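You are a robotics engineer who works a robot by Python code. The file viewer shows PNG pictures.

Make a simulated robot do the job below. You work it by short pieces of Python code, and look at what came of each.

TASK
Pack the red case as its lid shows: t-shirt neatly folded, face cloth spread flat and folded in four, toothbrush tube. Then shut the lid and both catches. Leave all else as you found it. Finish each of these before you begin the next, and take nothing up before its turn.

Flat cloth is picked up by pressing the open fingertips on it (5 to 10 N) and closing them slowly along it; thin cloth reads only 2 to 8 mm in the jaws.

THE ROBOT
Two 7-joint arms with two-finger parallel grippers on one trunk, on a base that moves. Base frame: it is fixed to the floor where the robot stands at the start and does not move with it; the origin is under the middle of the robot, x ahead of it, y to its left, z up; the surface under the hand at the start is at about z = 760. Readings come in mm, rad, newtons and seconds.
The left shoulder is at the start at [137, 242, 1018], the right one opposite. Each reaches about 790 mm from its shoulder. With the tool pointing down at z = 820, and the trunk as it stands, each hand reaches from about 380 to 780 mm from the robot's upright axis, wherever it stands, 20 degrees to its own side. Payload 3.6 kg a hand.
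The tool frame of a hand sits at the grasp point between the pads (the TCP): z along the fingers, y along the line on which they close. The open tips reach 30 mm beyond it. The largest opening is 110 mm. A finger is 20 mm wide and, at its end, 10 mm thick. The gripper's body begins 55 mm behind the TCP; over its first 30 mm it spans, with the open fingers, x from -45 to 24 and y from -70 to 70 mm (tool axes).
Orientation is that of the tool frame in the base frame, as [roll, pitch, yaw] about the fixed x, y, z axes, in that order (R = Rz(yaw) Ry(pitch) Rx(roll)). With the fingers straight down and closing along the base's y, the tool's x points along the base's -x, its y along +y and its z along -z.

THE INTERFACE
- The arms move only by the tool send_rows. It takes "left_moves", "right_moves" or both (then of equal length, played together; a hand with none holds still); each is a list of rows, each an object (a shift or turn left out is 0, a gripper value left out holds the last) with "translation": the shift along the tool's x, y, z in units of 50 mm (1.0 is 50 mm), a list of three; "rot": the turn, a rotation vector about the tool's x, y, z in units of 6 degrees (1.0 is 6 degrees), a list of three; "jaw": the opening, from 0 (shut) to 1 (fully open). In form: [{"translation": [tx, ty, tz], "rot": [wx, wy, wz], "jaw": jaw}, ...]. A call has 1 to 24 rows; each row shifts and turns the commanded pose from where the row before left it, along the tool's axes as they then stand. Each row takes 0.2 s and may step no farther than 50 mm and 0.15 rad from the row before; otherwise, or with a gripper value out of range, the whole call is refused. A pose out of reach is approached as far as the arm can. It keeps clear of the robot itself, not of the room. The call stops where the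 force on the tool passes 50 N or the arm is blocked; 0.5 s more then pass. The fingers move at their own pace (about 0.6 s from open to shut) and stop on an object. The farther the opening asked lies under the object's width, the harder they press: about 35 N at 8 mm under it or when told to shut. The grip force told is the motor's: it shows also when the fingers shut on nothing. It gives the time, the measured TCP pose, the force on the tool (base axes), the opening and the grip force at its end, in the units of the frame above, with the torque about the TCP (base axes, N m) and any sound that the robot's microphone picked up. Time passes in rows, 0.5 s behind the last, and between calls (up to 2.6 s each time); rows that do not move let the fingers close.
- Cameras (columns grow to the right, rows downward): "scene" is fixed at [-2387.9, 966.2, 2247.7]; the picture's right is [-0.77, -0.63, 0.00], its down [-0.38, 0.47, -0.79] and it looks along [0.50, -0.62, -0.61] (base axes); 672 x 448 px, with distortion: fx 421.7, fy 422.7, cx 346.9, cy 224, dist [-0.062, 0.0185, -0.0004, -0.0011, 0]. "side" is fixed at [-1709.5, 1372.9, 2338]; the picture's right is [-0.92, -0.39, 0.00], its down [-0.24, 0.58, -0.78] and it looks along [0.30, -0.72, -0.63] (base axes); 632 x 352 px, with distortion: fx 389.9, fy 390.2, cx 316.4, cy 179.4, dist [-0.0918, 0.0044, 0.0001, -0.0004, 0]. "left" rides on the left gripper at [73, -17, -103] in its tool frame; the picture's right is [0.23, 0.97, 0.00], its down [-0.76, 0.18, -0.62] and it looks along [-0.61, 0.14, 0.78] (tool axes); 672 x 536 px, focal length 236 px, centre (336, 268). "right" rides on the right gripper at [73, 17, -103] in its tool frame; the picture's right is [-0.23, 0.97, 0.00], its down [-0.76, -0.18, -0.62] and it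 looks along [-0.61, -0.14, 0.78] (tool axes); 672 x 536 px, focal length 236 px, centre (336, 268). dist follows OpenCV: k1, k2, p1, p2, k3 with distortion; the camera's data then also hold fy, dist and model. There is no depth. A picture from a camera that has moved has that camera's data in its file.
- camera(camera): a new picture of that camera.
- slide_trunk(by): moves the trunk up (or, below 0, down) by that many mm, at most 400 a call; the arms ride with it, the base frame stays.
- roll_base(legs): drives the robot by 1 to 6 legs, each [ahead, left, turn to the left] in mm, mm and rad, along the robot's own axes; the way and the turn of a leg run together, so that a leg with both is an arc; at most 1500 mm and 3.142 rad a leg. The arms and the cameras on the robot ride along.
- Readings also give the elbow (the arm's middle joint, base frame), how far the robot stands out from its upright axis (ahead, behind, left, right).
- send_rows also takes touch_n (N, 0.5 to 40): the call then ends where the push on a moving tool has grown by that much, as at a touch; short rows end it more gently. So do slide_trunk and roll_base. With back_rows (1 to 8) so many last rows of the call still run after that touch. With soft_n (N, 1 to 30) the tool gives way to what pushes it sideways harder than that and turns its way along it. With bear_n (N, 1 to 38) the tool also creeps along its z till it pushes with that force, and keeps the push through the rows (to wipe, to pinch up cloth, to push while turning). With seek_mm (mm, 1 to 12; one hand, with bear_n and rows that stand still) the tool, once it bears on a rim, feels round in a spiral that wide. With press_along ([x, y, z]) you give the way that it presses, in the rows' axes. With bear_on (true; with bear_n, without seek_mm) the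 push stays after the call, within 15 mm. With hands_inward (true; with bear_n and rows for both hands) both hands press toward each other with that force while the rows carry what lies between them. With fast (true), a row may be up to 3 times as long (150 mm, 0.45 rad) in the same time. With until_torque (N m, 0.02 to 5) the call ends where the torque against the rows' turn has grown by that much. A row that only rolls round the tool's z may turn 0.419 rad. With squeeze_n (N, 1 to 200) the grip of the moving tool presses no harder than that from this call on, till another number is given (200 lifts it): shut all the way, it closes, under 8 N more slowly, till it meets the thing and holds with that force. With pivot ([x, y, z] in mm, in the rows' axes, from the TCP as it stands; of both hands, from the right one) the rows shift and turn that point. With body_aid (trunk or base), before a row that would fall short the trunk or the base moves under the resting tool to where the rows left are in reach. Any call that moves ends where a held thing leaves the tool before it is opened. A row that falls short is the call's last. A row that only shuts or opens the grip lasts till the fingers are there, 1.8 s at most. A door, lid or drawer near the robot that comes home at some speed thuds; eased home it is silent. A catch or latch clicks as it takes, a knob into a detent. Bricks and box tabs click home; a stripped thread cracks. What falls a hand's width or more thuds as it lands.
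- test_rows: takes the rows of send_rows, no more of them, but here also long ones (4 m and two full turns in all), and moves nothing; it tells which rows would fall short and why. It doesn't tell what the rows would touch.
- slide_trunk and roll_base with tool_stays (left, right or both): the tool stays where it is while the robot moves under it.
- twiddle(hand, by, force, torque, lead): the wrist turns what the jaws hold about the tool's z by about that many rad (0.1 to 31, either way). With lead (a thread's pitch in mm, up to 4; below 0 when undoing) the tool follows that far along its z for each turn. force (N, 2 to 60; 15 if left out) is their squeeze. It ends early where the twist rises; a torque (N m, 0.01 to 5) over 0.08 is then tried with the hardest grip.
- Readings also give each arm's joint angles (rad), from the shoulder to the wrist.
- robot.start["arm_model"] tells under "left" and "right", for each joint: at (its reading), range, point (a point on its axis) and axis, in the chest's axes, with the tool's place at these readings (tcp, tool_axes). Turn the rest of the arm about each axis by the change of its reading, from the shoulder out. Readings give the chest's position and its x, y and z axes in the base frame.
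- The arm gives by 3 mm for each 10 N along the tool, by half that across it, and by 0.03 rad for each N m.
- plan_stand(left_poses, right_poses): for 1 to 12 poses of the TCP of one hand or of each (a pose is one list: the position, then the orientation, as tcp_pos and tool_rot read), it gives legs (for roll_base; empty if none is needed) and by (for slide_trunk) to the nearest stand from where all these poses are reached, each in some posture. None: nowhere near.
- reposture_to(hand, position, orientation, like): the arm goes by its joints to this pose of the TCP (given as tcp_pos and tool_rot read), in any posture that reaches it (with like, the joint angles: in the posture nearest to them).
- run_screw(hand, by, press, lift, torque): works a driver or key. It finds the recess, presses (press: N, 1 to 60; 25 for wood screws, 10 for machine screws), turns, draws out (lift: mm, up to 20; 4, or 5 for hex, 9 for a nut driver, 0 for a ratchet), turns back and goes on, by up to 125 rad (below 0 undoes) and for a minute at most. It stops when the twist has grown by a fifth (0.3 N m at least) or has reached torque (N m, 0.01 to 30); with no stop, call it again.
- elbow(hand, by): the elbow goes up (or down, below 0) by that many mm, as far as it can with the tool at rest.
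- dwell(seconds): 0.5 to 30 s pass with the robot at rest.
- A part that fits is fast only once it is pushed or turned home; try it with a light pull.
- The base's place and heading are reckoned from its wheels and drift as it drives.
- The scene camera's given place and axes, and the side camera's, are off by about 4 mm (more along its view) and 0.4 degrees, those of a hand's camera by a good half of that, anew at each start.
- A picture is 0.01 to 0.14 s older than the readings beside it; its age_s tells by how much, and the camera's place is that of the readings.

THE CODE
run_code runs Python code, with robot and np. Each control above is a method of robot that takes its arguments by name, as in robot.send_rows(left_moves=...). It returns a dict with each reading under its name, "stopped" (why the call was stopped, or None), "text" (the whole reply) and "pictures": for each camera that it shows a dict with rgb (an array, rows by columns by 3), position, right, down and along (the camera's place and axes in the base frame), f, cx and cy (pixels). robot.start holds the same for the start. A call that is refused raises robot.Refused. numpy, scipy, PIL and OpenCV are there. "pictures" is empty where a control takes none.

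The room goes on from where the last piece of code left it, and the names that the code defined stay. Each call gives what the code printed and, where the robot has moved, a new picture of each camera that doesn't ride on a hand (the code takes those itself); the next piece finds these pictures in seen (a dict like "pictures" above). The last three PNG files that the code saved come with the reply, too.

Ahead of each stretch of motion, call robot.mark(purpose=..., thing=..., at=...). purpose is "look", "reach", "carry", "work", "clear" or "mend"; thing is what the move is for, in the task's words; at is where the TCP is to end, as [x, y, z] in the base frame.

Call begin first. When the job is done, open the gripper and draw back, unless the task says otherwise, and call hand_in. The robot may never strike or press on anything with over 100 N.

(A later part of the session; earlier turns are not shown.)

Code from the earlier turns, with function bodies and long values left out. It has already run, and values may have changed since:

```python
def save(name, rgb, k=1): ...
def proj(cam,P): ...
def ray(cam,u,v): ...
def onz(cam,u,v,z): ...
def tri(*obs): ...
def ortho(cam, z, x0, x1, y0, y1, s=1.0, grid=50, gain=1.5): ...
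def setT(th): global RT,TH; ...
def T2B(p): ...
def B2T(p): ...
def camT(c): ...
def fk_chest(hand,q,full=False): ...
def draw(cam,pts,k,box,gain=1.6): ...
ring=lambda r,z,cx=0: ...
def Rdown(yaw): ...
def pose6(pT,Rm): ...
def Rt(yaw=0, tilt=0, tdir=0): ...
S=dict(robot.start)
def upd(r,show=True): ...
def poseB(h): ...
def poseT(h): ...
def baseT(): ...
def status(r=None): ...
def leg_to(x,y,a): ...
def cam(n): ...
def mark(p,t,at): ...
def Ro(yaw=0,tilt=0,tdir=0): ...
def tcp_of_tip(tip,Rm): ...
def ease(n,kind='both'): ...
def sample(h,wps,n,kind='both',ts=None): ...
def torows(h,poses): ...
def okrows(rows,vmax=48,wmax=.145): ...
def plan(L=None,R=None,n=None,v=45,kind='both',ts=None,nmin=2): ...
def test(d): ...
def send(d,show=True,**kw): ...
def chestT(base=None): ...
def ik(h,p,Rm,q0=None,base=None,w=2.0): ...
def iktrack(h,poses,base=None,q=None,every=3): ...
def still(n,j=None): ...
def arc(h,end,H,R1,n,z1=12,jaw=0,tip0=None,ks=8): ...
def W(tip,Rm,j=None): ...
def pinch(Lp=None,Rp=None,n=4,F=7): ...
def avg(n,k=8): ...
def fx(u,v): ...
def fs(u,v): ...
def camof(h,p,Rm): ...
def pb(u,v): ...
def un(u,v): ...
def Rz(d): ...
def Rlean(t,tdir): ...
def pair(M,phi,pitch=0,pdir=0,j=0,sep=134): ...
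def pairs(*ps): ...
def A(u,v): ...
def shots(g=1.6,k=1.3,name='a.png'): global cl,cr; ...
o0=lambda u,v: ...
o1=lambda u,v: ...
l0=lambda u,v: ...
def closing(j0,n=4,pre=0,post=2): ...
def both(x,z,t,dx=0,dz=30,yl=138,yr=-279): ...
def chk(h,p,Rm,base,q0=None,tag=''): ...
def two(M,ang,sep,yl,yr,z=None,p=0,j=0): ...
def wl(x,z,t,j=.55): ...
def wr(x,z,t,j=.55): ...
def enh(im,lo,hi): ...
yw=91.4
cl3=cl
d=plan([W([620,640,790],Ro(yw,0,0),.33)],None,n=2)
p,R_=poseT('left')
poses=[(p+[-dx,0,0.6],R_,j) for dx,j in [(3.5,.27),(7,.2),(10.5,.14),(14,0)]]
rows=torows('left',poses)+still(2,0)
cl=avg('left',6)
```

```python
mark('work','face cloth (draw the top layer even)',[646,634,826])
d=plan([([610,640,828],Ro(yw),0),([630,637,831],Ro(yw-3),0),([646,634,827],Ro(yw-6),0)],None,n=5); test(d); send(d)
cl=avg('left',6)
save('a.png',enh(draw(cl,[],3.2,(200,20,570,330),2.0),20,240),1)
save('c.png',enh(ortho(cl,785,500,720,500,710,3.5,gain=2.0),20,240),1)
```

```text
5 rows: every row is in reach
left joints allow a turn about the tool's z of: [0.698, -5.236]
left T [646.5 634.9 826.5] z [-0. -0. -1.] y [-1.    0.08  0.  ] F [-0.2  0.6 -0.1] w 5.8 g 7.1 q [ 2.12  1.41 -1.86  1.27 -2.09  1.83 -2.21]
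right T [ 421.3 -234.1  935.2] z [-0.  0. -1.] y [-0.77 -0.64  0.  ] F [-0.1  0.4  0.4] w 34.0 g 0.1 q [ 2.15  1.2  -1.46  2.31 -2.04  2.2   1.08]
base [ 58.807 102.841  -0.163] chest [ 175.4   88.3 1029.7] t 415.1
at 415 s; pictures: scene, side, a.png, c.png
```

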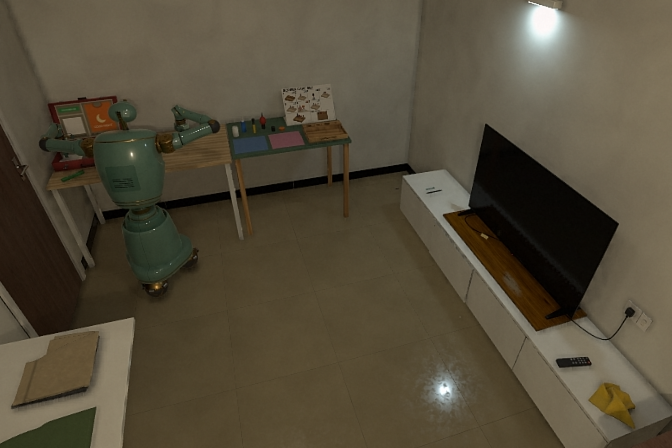

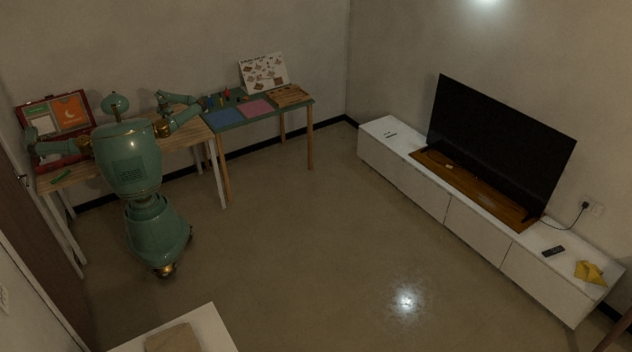

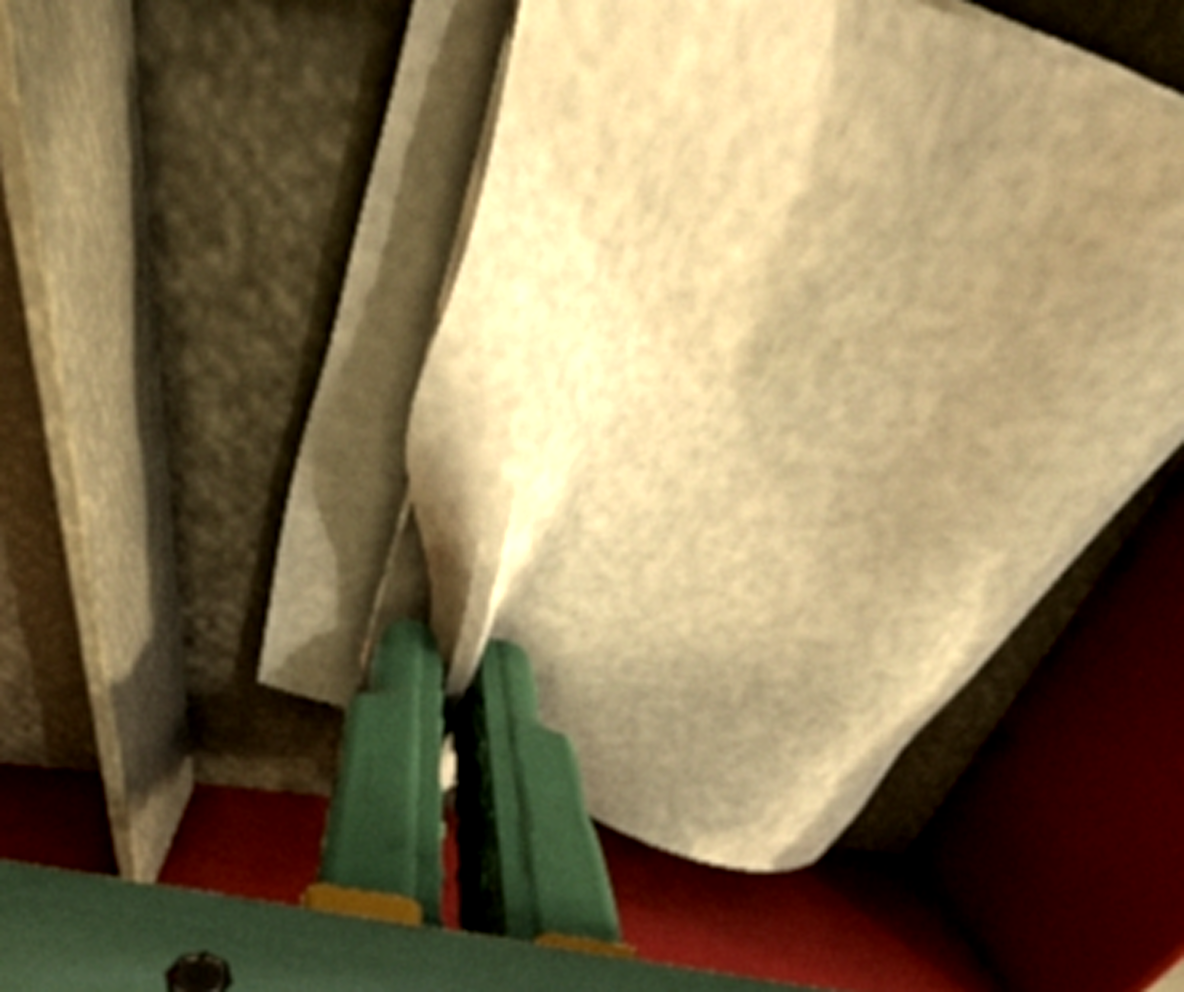

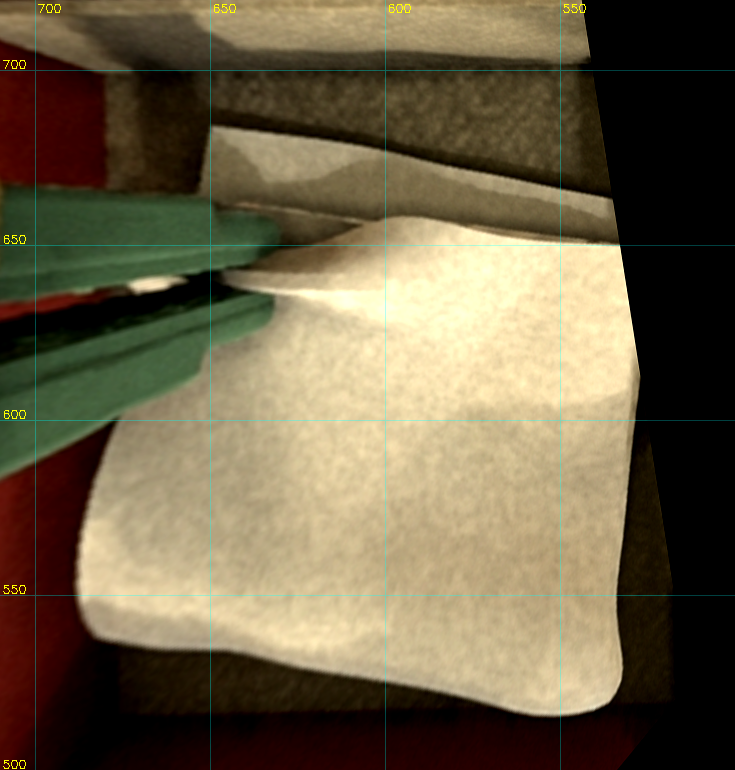

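```python
mark('clear','face cloth',[600,620,905])
p,R_=poseT('left')
poses=[(p+[dx,0,dz],R_,j) for dx,dz,j in [(6,-1,.2),(14,-2,.33),(20,-1,.36),(22,8,.36)]]
send({'left_moves':torows('left',poses)},show=False)
d=plan([([665,632,862],Ro(yw-4),.36),([610,625,905],Ro(yw+4),.45)],None,n=4); test(d); send(d)
cl=avg('left',6)
save('a.png',enh(draw(cl,[],2.3,(120,0,672,330),2.0),20,240),1)
save('c.png',enh(ortho(cl,785,490,730,490,710,3.5,gain=2.0),20,240),1)
```

```text
4 rows: every row is in reach
left joints allow a turn about the tool's z of: [0.698, -5.061]
left T [610.8 625.  905.1] z [ 0.  0. -1.] y [-1.   -0.09 -0.  ] F [-0.2  0.3 -0.5] w 50.0 g 0.0 q [ 2.34  1.52 -1.81  1.46 -2.37  2.22 -2.17]
right T [ 421.1 -234.   935.2] z [-0.  0. -1.] y [-0.77 -0.64  0.  ] F [0.1 0.3 0.1] w 34.0 g 0.0 q [ 2.15  1.2  -1.46  2.31 -2.04  2.2   1.08]
base [ 58.89  102.896  -0.163] chest [ 175.3   88.2 1029.7] t 417.7
at 418 s; pictures: scene, side, a.png, c.png
```

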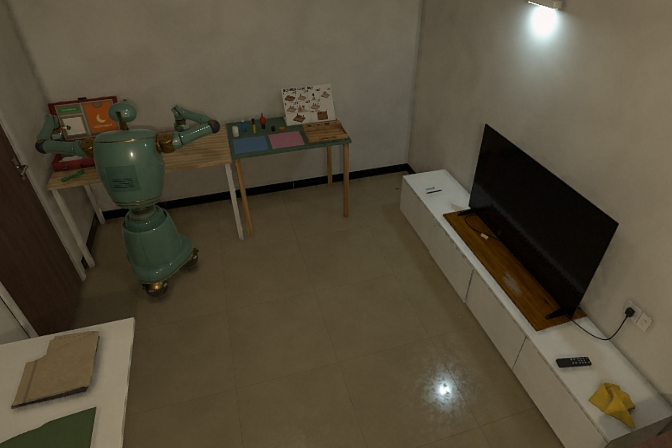

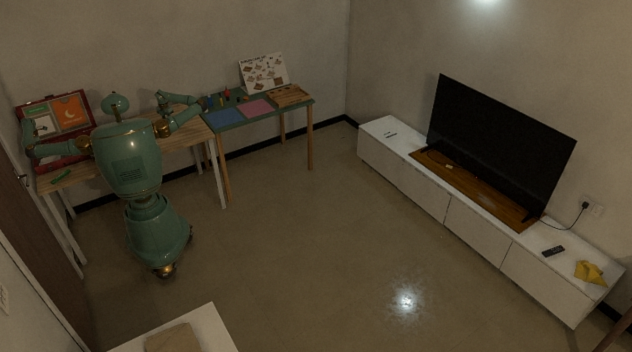

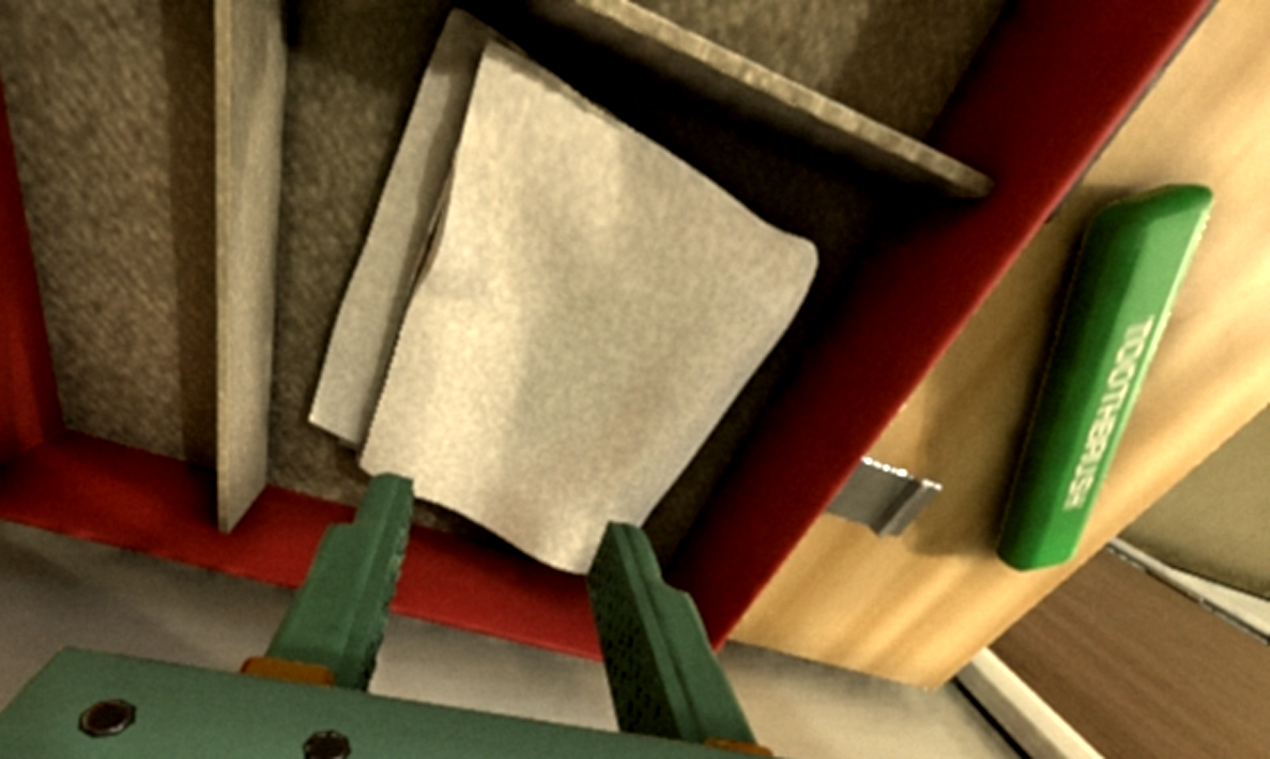

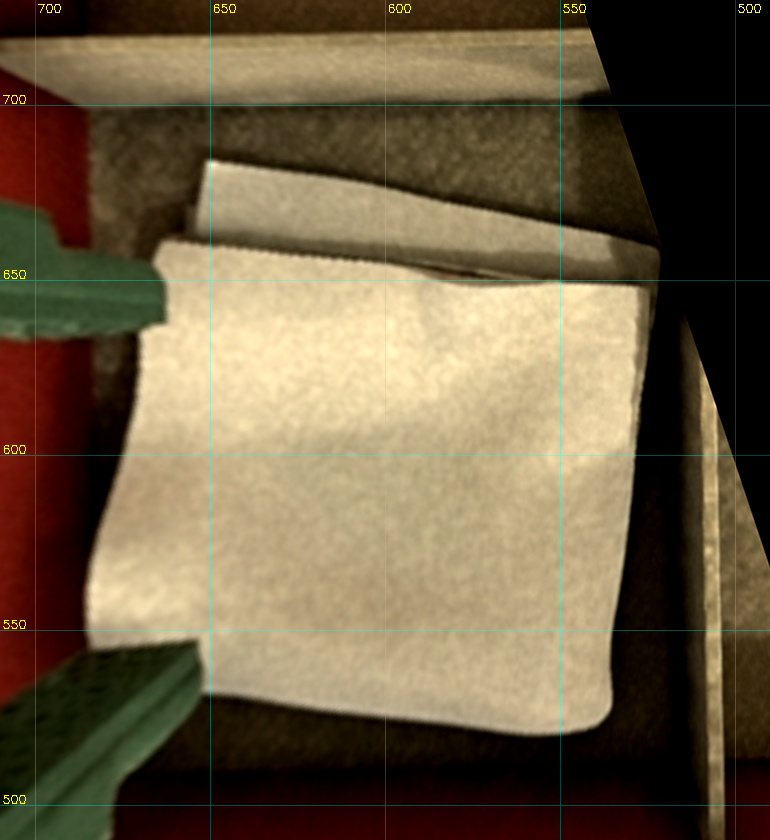

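```python
cl5=cl
save('c.png',np.hstack([ortho(cl5,778,290,540,430,730,2.8,gain=1.6),ortho(cl3,778,290,540,430,730,2.8,gain=1.6)]),1)
save('a.png',draw(cl5,[],5,(460,60,672,270),1.8),1)
```

```text
at 418 s; pictures: c.png, a.png
```

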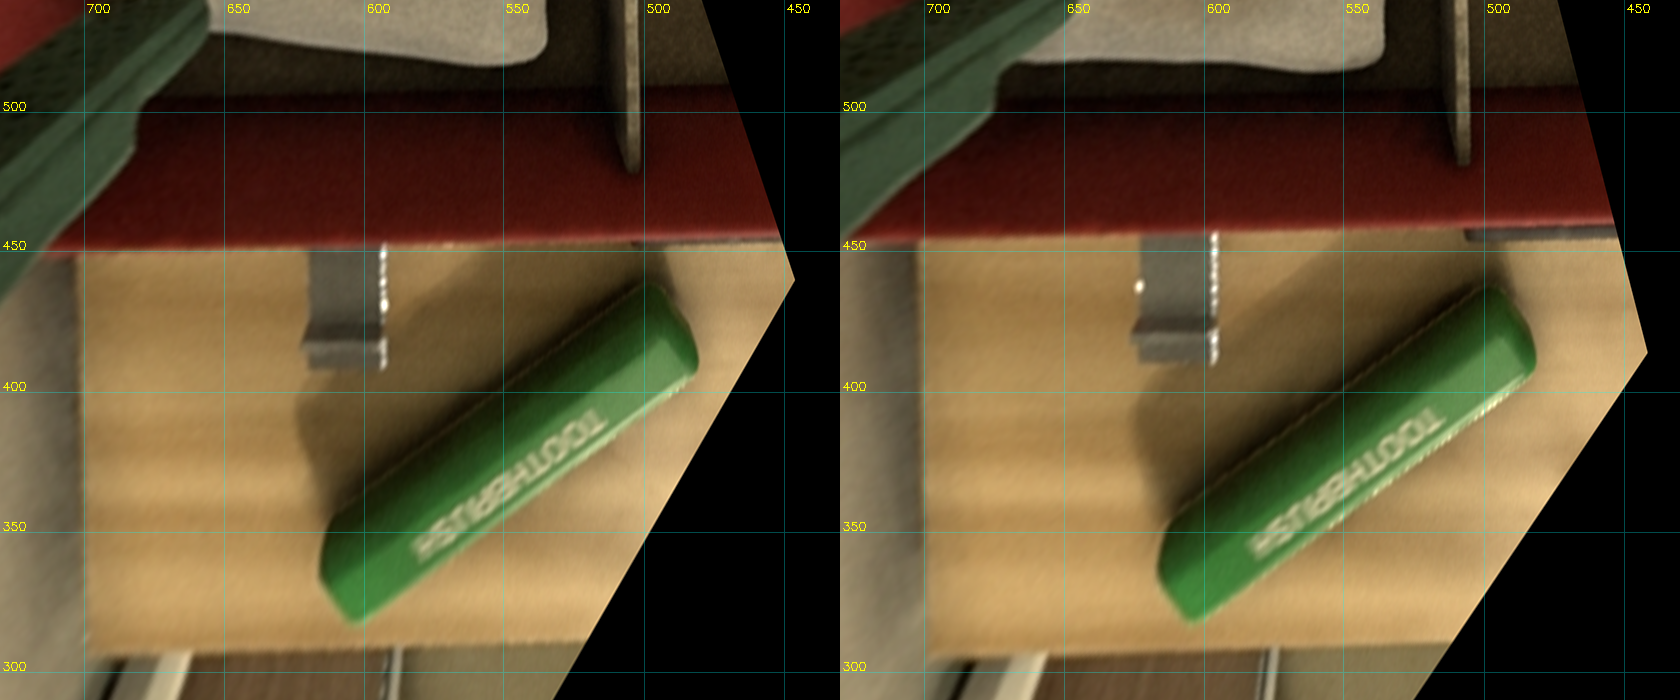

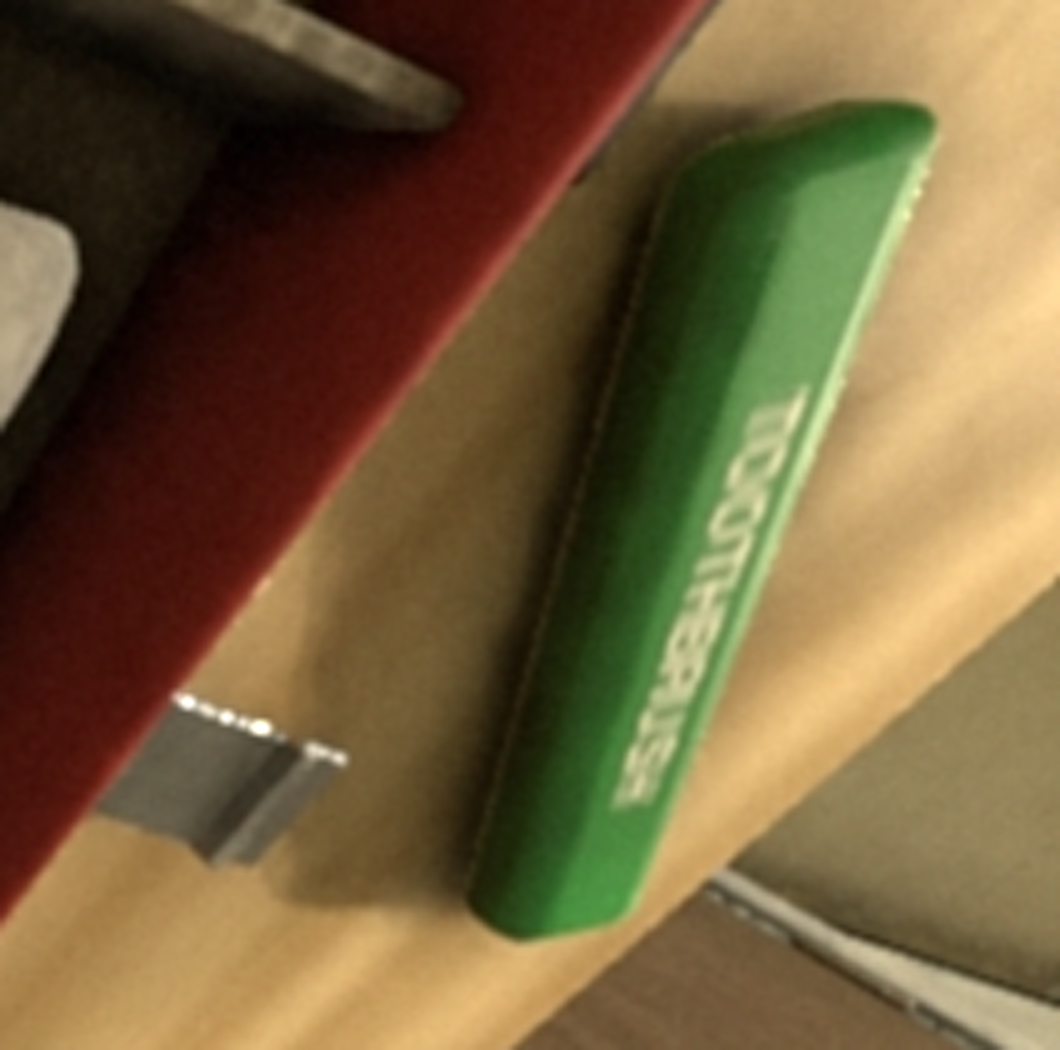

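```python
mark('reach','toothbrush tube',[381,550,797])
d=plan([([500,592,912],Ro(108),.5),([410,560,890],Ro(122),.5),([383,550,850],Ro(125),.5)],None,v=45)
t=test(d)
if 'every row' in t['text']: send(d)
print(np.round(B2T(np.array(S['left_elbow']))))
cl=avg('left',5); cl6=cl
save('a.png',draw(cl,[],2,(0,0,672,380),1.6),1)
save('c.png',np.hstack([ortho(cl,z,290,540,430,730,2.6,gain=1.6) for z in (778,789)]),1)
```

```text
9 rows: every row is in reach
left joints allow a turn about the tool's z of: [1.745, -4.887]|the left forearm leant on something, up to 21 N
left T [381.5 550.  851.7] z [-0.01  0.   -1.  ] y [-0.82 -0.57  0.  ] F [-0.3  0.1  0.1] w 53.0 g 0.1 q [ 2.12  2.26 -1.59  2.4  -2.34  2.22 -1.44]
right T [ 421.3 -233.9  935.2] z [-0.  0. -1.] y [-0.77 -0.64  0.  ] F [0.1 0.2 0.2] w 34.0 g 0.2 q [ 2.16  1.2  -1.46  2.31 -2.04  2.2   1.08]
base [ 58.752 102.924  -0.163] chest [ 175.2   88.2 1029.6] t 420.0
[104. 607. 985.]
at 420 s; pictures: scene, side, a.png, c.png
```

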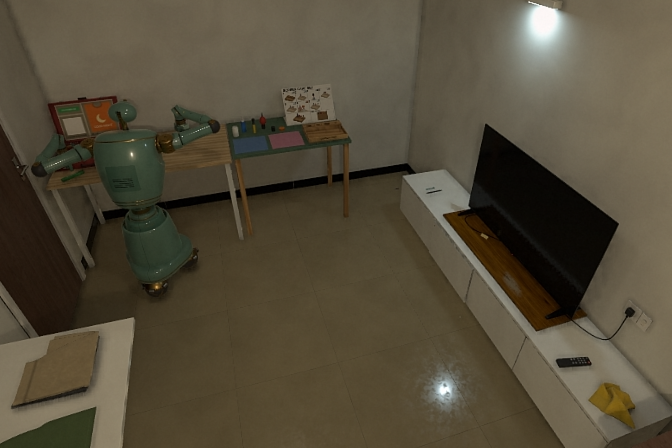

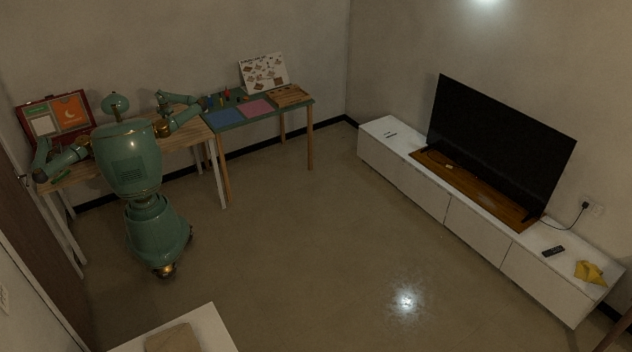

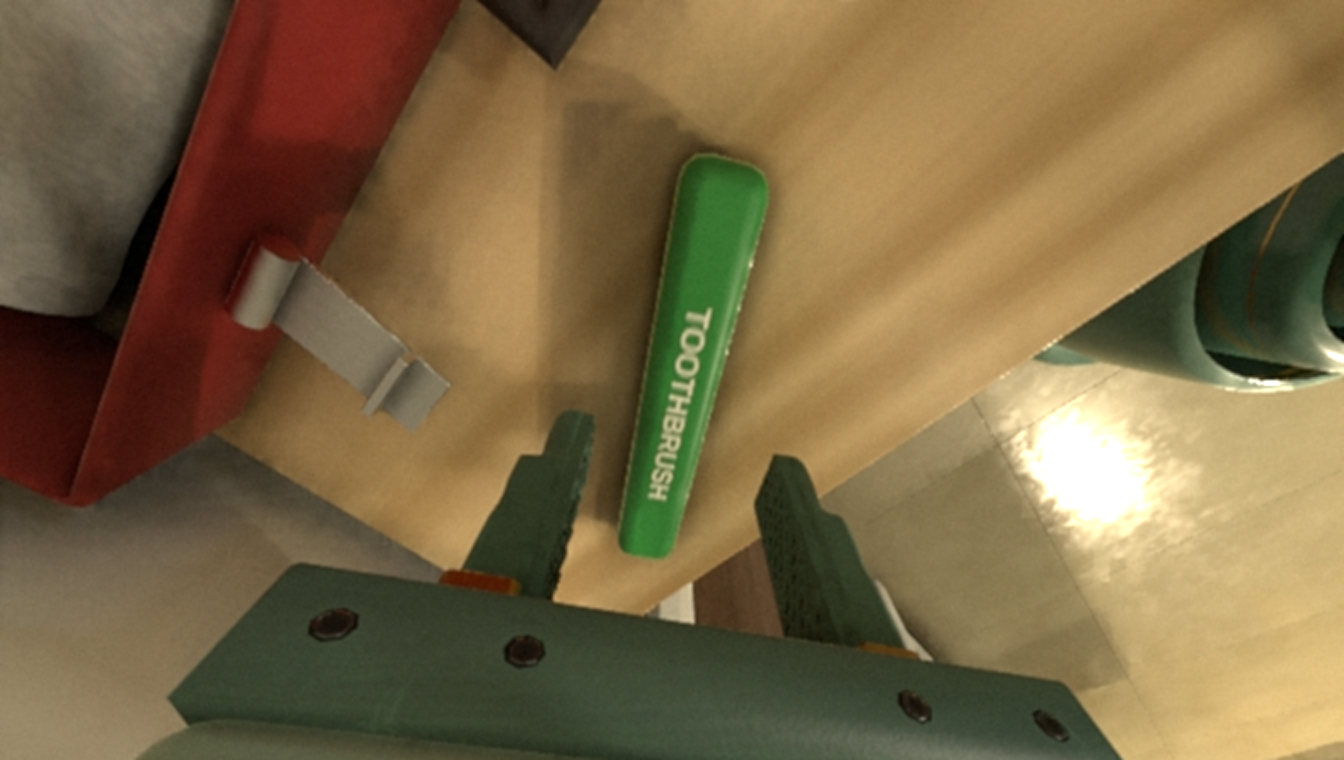

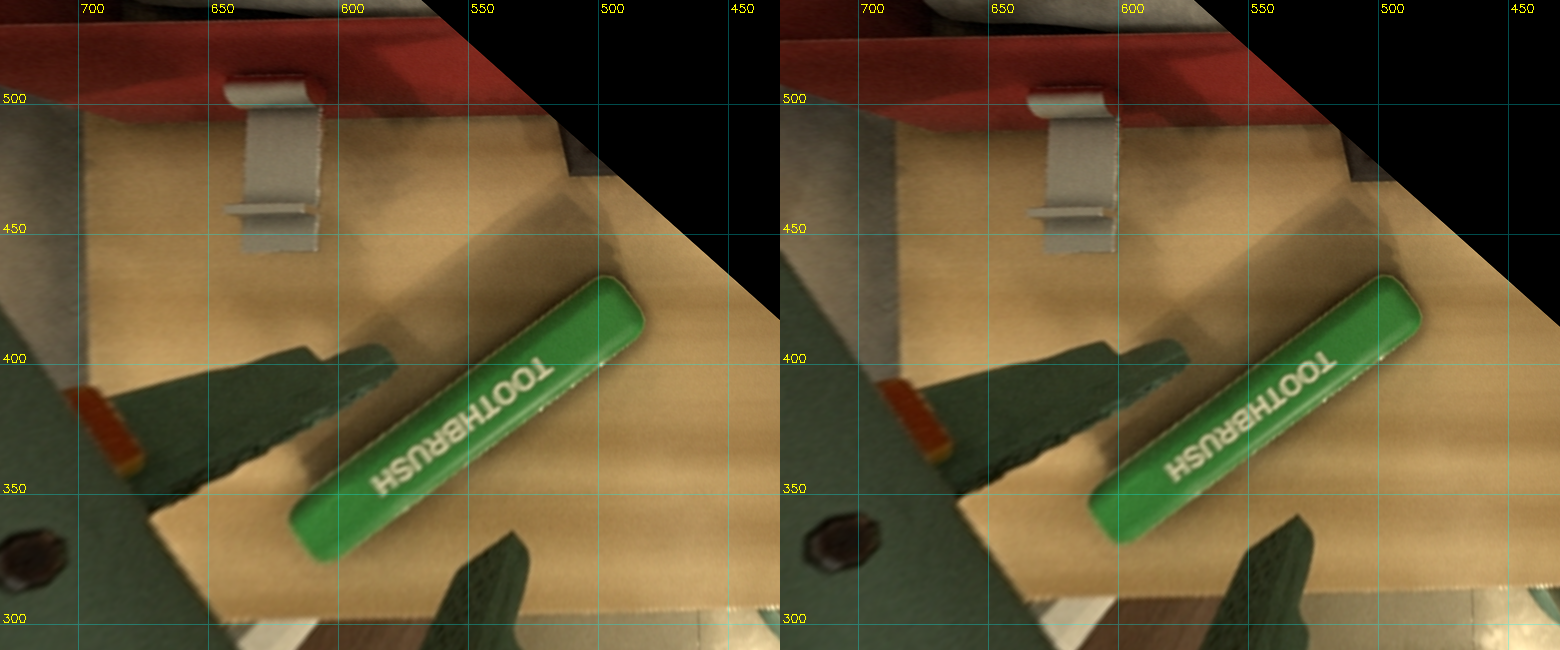

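```python
print(S['text'])
sc=avg('scene',8); sd=avg('side',8)
q,e,er,pts=ik('left',*poseT('left'))
print([np.round(p) for p in pts])
save('b.png',np.hstack([draw(sc,pts,8,(0,110,100,220),2.2),draw(sd,pts,8,(0,110,100,220),2.2)]),1)
```

```text
time: 420.0
left_tcp_pos: [621.7, 248.1, 851.7]
left_tool_rot: [3.138, 0.004, -1.543]
left_wrist_force: [-0.2, 0.3, 0.1]
left_moment: [-0.02, -0.06, -0.01]
left_gripper_width: 53.0
left_finger_force: 0.1
left_joint angles: [2.115, 2.265, -1.593, 2.403, -2.344, 2.22, -1.442]
left_elbow: [422.0, 449.0, 985.1]
right_tcp_pos: [222.2, -427.6, 935.2]
right_tool_rot: [-3.142, 0.002, -1.457]
right_wrist_force: [0.2, 0.1, 0.2]
right_moment: [-0.02, 0.01, 0.0]
right_gripper_width: 34.0
right_finger_force: 0.2
right_joint angles: [2.157, 1.201, -1.463, 2.307, -2.037, 2.197, 1.077]
right_elbow: [-47.9, -510.0, 1062.1]
left joints allow a turn about the tool's z of: [1.745, -4.887]
the left forearm leant on something, up to 21 N
trunk travel left (down, up): [-143.0, 620.0]
robot x, y, heading: [105.8, 53.4, -0.748]
stands out: [480.0, 300.0, 570.0, 580.0]
chest position: [194.8, -23.2, 1029.6]
chest axes: [[0.6938, -0.644, -0.3223], [0.6804, 0.7329, 0.0002], [0.2361, -0.2194, 0.9467]]
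[array([ 221.,  257., 1024.]), array([ 233.,  324., 1024.]), array([ 187.,  404., 1011.]), array([104., 607., 985.]), array([ 199.,  608., 1003.]), array([ 382.,  550., 1042.]), array([382., 550., 987.])]
at 420 s; pictures: b.png
```

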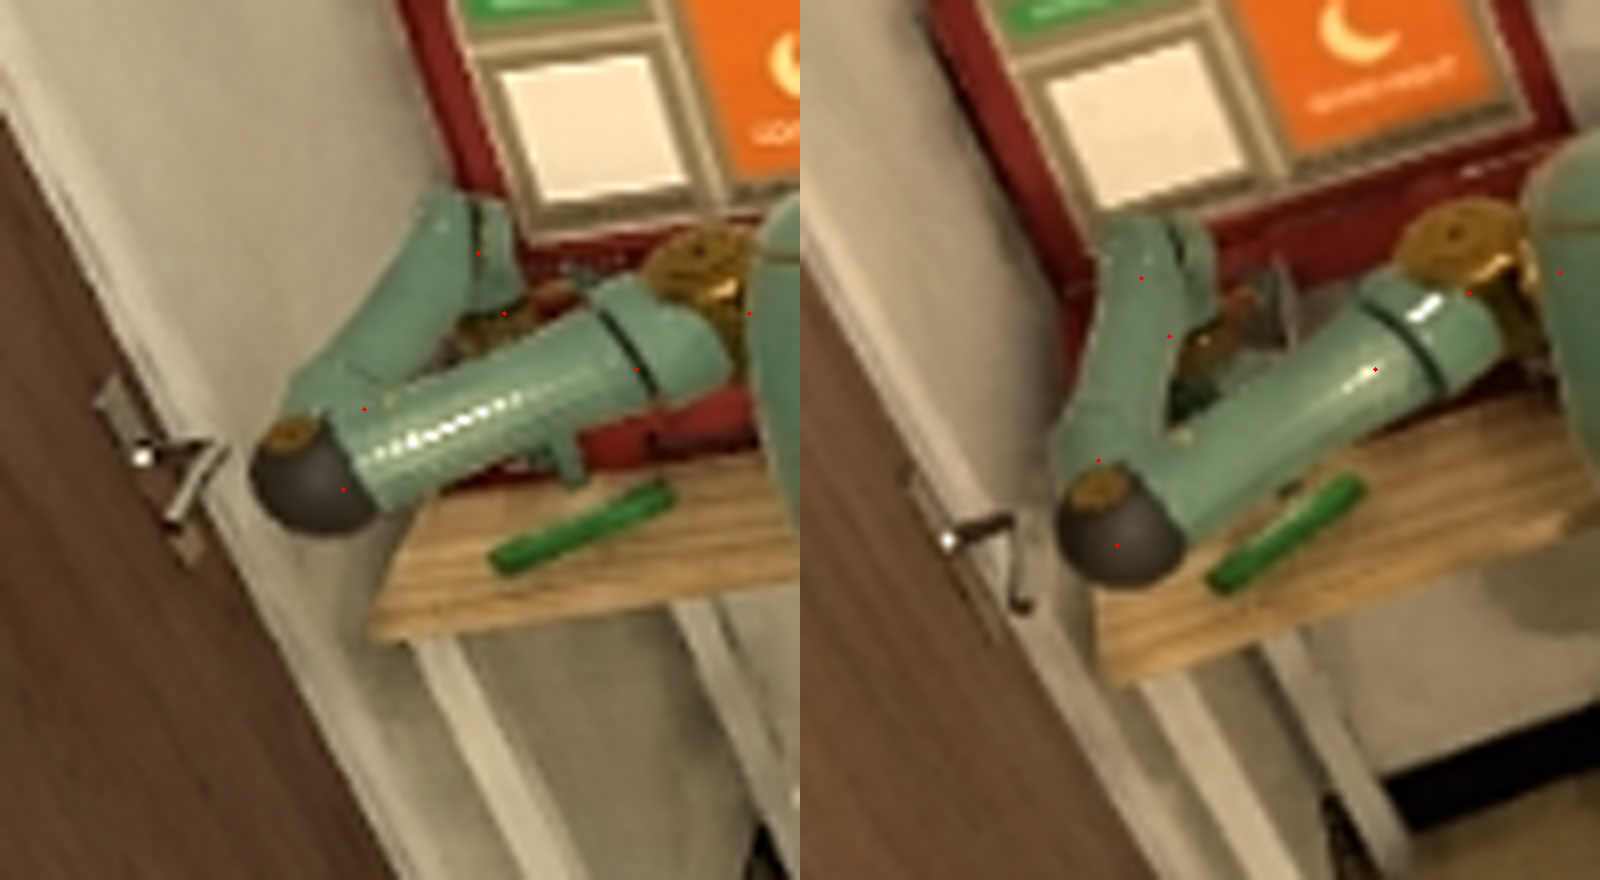

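```python
def px(u,v): return (u/8,110+v/8)
for nm,a,b in [('rose',(142,456),(148,539)),('handle bend',(220,442),(212,520)),('handle end',(172,520),(222,604)),('table corner',(367,635),(300,680)),('elbow ball',(315,478),(320,530)),('tube left end',(497,563),(412,583))]:
    P,e=tri((sc,*px(*a)),(sd,*px(*b))); print(nm,np.round(P),np.round(e))
# the arm's path in the last move
q=np.array([2.34,1.52,-1.81,1.46,-2.37,2.22,-2.17])
for p,yw_ in [([611,625,905],95),([555,610,910],101),([500,592,912],108),([455,576,905],115),([410,560,890],122),([383,550,852],125)]:
    q,e,er,pts=ik('left',p,Ro(yw_),q,w=2); print(p,np.round(q,2),[np.round(x).astype(int).tolist() for x in pts[3:6]])
save('a.png',np.hstack([draw(cl5,[],2.5,(380,180,672,480),2.0),draw(cl3,[],2.5,(380,180,672,480),2.0)]),1)
```

```text
rose [  27.  688. 1075.] [4. 4.]
handle bend [  58.  651. 1059.] [0. 0.]
handle end [ -66.  648. 1065.] [2. 2.]
table corner [218. 687. 805.] [4. 4.]
elbow ball [  33.  590. 1036.] [3. 3.]
tube left end [263. 589. 828.] [4. 4.]
[611, 625, 905] [ 2.34  1.51 -1.81  1.44 -2.36  2.22 -2.18] [[327, 622, 1037], [420, 643, 1056], [611, 625, 1095]]
[555, 610, 910] [ 2.35  1.69 -1.73  1.71 -2.48  2.38 -2.08] [[279, 634, 1016], [371, 646, 1043], [555, 610, 1100]]
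[500, 592, 912] [ 2.33  1.84 -1.64  1.94 -2.55  2.52 -1.98] [[233, 636, 998], [324, 641, 1032], [500, 592, 1102]]
[455, 576, 905] [ 2.33  1.98 -1.61  2.12 -2.58  2.59 -1.87] [[195, 632, 982], [284, 633, 1019], [455, 576, 1095]]
[410, 560, 890] [ 2.35  2.13 -1.6   2.29 -2.61  2.64 -1.77] [[153, 620, 961], [241, 620, 1000], [410, 560, 1080]]
[383, 550, 852] [ 2.4   2.28 -1.72  2.4  -2.66  2.58 -1.7 ] [[120, 602, 933], [210, 604, 967], [383, 550, 1042]]
at 420 s; pictures: a.png
```

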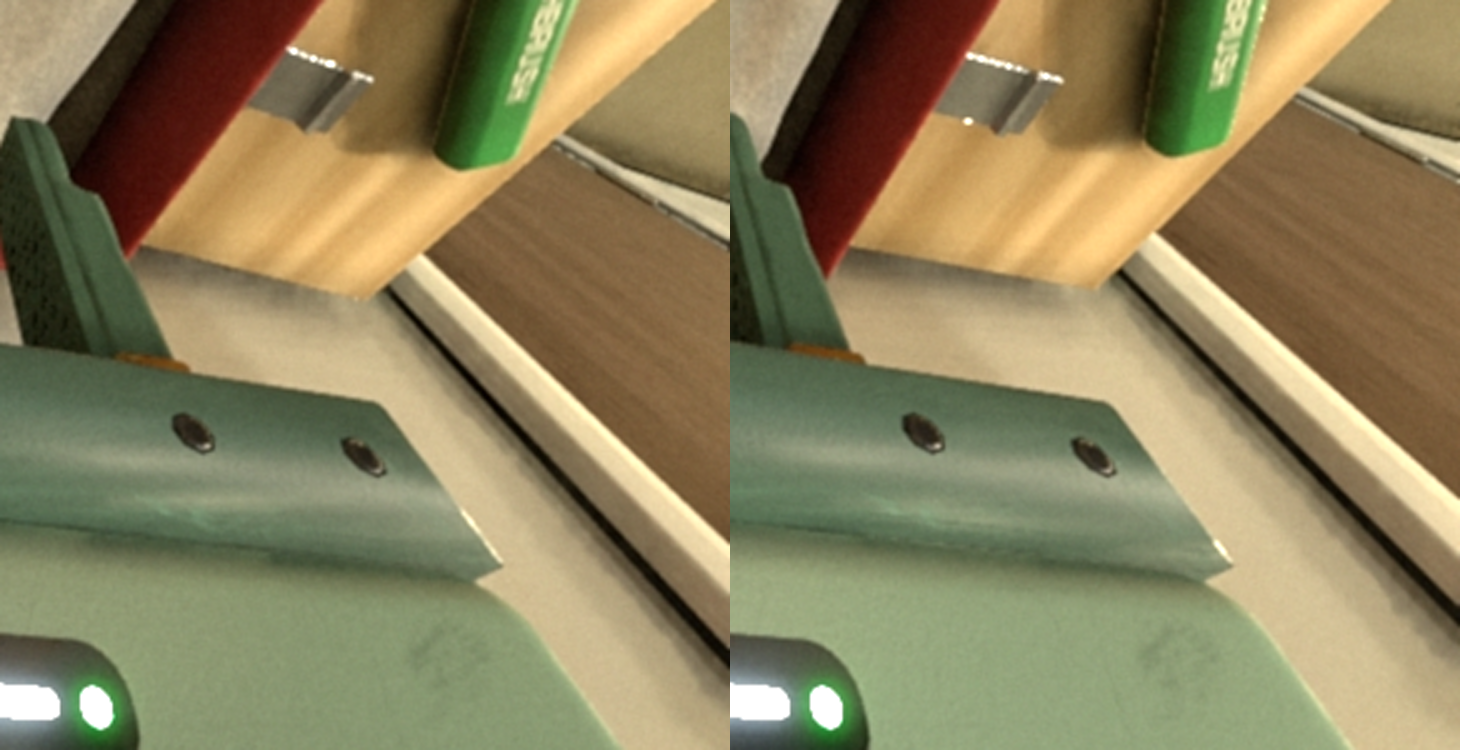

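```python
b=baseT()
bb=[b[0]+3,b[1]-60,b[2]]
q=None
for tip,R_ in [([381,550,820],Ro(125)),([381,550,767],Ro(125)),([400,545,870],Ro(120)),([480,545,880],Ro(112)),([600,570,880],Ro(100,5,0)),([740,605,860],Ro(91,12,0)),([747,606,775],Ro(91,12,0))]:
    w=W(tip,R_); q,e,er,pts=ik('left',w[0],w[1],q,bb,w=1); print(tip,'err %.0f'%e,np.round(q,2),[np.round(x).astype(int).tolist() for x in pts[3:6]])
mark('mend','toothbrush tube (make room for the left elbow)',[381,550,852])
r=robot.roll_base(legs=[leg_to(*bb)],tool_stays='left'); upd(r)
print(np.round(B2T(np.array(S['left_elbow']))))
cl=avg('left',5); cl7=cl
save('c.png',np.hstack([ortho(cl,z,290,540,430,730,2.6,gain=1.6) for z in (778,789)]),1)
```

```text
[381, 550, 820] err 0 [ 2.06  2.3  -1.57  2.21 -2.33  2.15 -1.63] [[95, 542, 994], [188, 565, 1008], [381, 550, 1040]]
[381, 550, 767] err 0 [ 2.09  2.32 -1.77  2.21 -2.35  1.96 -1.54] [[92, 539, 981], [186, 562, 980], [381, 550, 987]]
[400, 545, 870] err 0 [ 1.95  2.21 -1.36  2.17 -2.26  2.26 -1.72] [[119, 555, 1022], [211, 571, 1046], [400, 545, 1090]]
[480, 545, 880] err 0 [ 1.89  1.94 -1.31  1.97 -2.28  2.26 -1.79] [[200, 575, 1032], [293, 585, 1056], [480, 545, 1100]]
[600, 570, 880] err 0 [ 1.87  1.62 -1.3   1.56 -2.32  2.14 -2.03] [[300, 570, 1031], [392, 590, 1053], [581, 570, 1099]]
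[740, 605, 860] err 0 [ 1.88  1.18 -1.3   0.81 -2.31  1.88 -2.37] [[423, 515, 1029], [506, 563, 1040], [694, 605, 1075]]
[747, 606, 775] err 0 [ 1.65  1.15 -1.24  0.76 -2.15  1.63 -2.29] [[429, 509, 995], [511, 559, 991], [701, 606, 990]]
left T [382.  550.7 851.7] z [-0.01  0.   -1.  ] y [-0.82 -0.58  0.  ] F [-0.1  0.5 -0.6] w 53.0 g 0.0 q [ 2.07  2.29 -1.57  2.21 -2.35  2.18 -1.65]
right T [ 423.9 -293.7  935.4] z [-0.  0. -1.] y [-0.77 -0.64  0.  ] F [0.4 0.4 0. ] w 34.0 g 0.1 q [ 2.15  1.2  -1.46  2.31 -2.04  2.19  1.08]
base [65.477 48.375 -0.162] chest [ 177.7   28.5 1030.5] t 421.9
[ 97. 543. 992.]
at 422 s; pictures: scene, side, c.png
```

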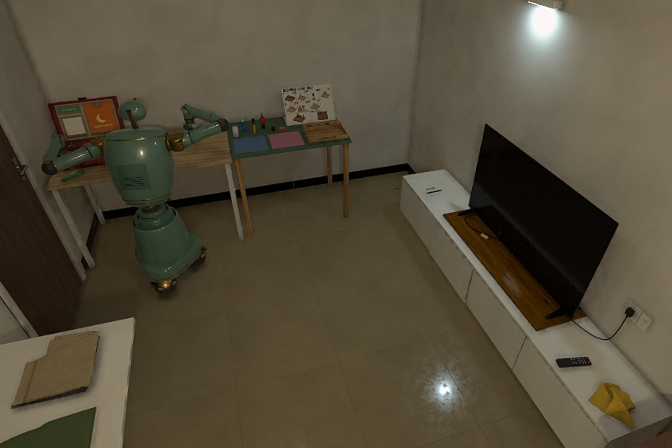

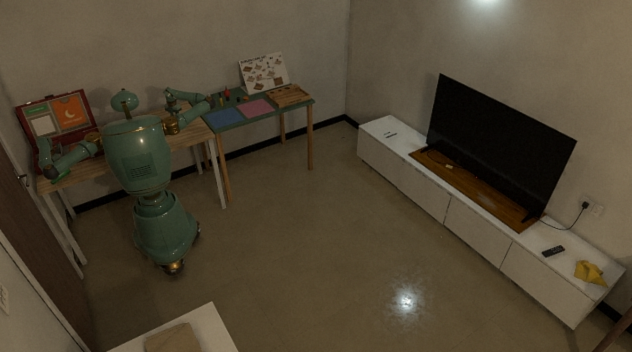

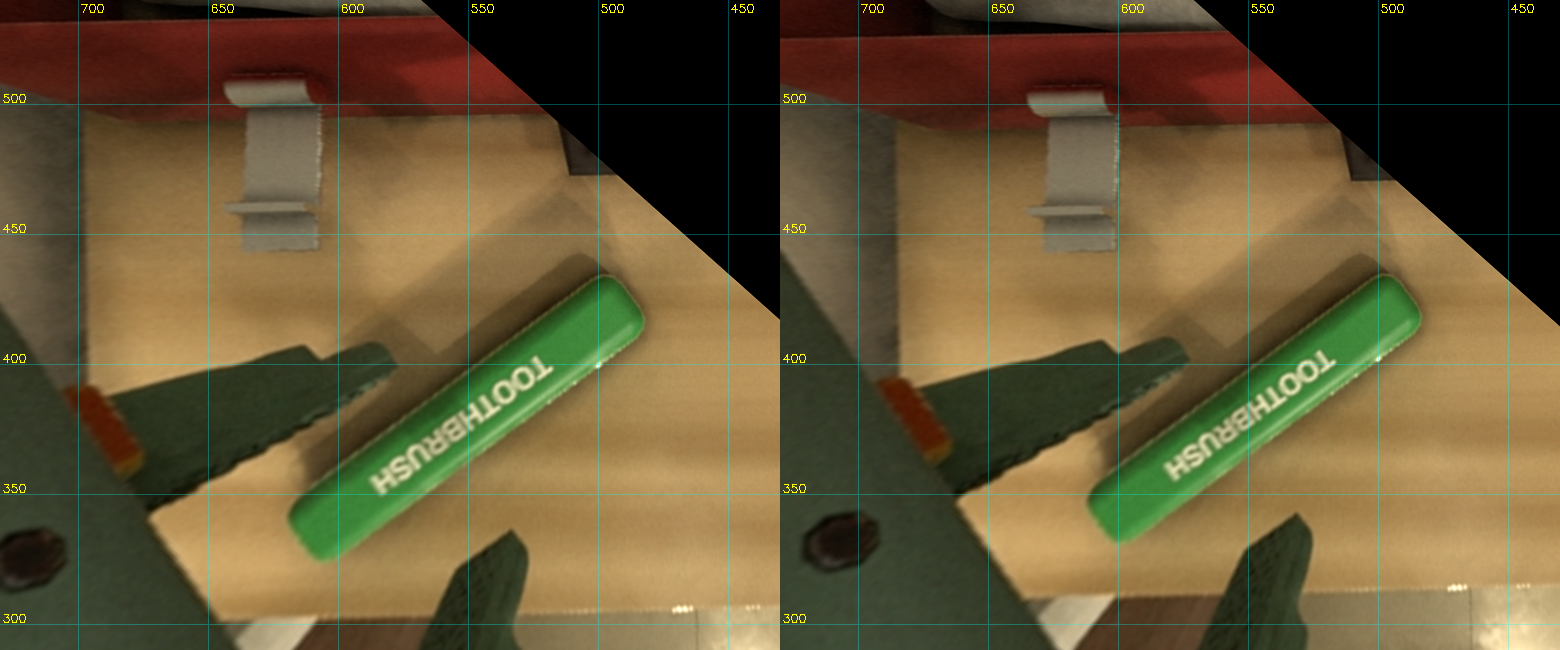

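```python
mark('reach','toothbrush tube',[381,549,799])
d=plan([([381,549,799],Ro(127),.42)],None,n=4); test(d); send(d,show=False)
send({'left_moves':still(3,0)},squeeze_n=12)
print([l for l in S['text'].split('\n') if 'leant' in l or 'sound' in l])
cl=avg('left',4); cl8=cl
save('a.png',draw(cl,[],2,(0,0,672,380),1.6),1)
```

```text
4 rows: every row is in reach
left joints allow a turn about the tool's z of: [1.745, -4.887]
left T [381.2 548.9 798.9] z [-0. -0. -1.] y [-0.8  -0.6   0.01] F [-0.2  0.1 -0.3] w 27.5 g 9.7 q [ 2.16  2.33 -1.79  2.21 -2.41  2.04 -1.56]
right T [ 424.  -293.9  935.4] z [-0.  0. -1.] y [-0.77 -0.64  0.  ] F [0.2 0.1 0.2] w 34.0 g 0.0 q [ 2.15  1.2  -1.47  2.31 -2.04  2.19  1.08]
base [65.477 48.375 -0.162] chest [ 177.6   28.3 1030.9] t 425.2
[]
at 425 s; pictures: scene, side, a.png
```

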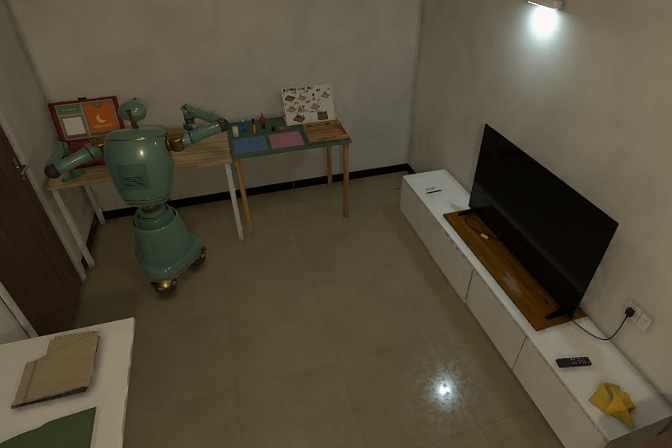

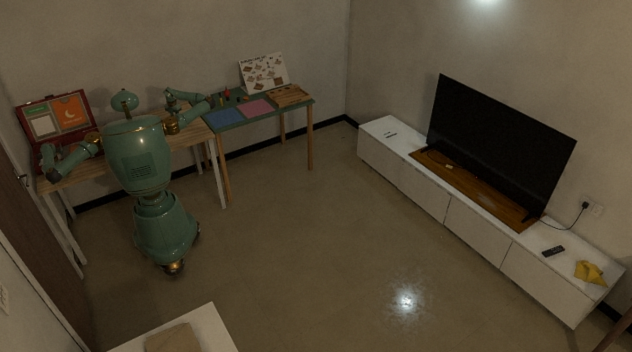

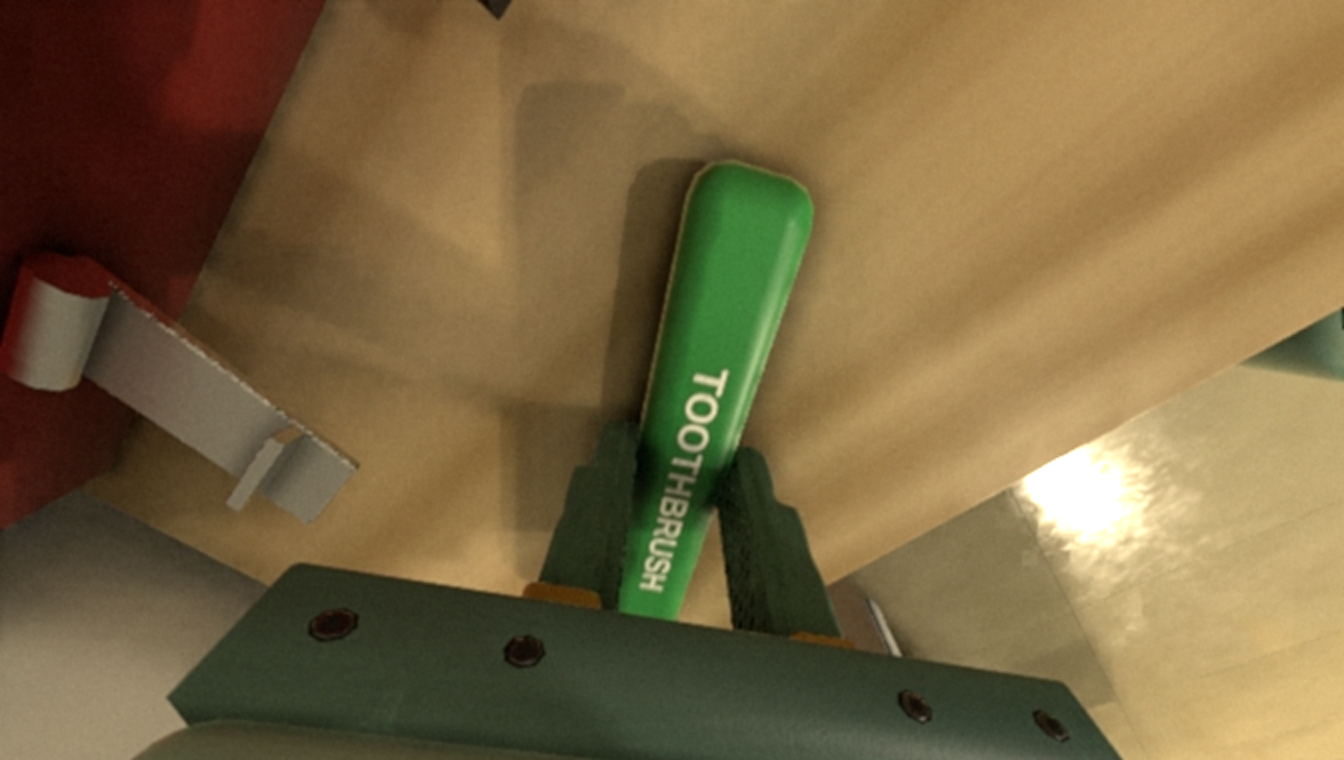

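```python
mark('carry','toothbrush tube',[745,606,885])
d=plan([W([388,547,835],Ro(125),0),W([450,545,878],Ro(115),0),W([600,575,882],Ro(100,5,0),0),W([735,604,862],Ro(91.4,12,0),0),W([750,606,845],Ro(91.4,12,0),0)],None,v=45)
t=test(d)
if 'every row' in t['text']: send(d)
print([l for l in S['text'].split('\n') if 'leant' in l or 'sound' in l],np.round(B2T(np.array(S['left_elbow']))))
cl=avg('left',5); cl9=cl
save('a.png',draw(cl,[],2,(0,0,672,380),2.2),1)
save('c.png',np.hstack([ortho(cl,z,640,860,480,740,2.8,gain=2.4) for z in (770,812)]),1)
```

```text
15 rows: every row is in reach
STOPPED: stopped in row 6 (left hand): the held thing left the tool; the commanded pose is now the measured one
left joints allow a turn about the tool's z of: [1.396, -5.236]|stopped in row 6 (left hand): the held thing left the tool; the commanded pose is now the measured one
left T [462.9 545.9 908.5] z [ 0.01 -0.   -1.  ] y [-0.91 -0.4  -0.01] F [ 0.1  0.2 -0.2] w 15.5 g 0.0 q [ 1.95  2.   -1.33  2.02 -2.31  2.31 -1.8 ]
right T [ 423.8 -293.8  935.5] z [-0.  0. -1.] y [-0.77 -0.64  0.  ] F [0.  0.4 0.1] w 34.0 g 0.0 q [ 2.18  1.2  -1.46  2.31 -2.03  2.21  1.07]
base [65.422 48.458 -0.162] chest [ 179.9   28.1 1024.6] t 426.9
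[] [ 184.  573. 1020.]
at 427 s; pictures: scene, side, a.png, c.png
```

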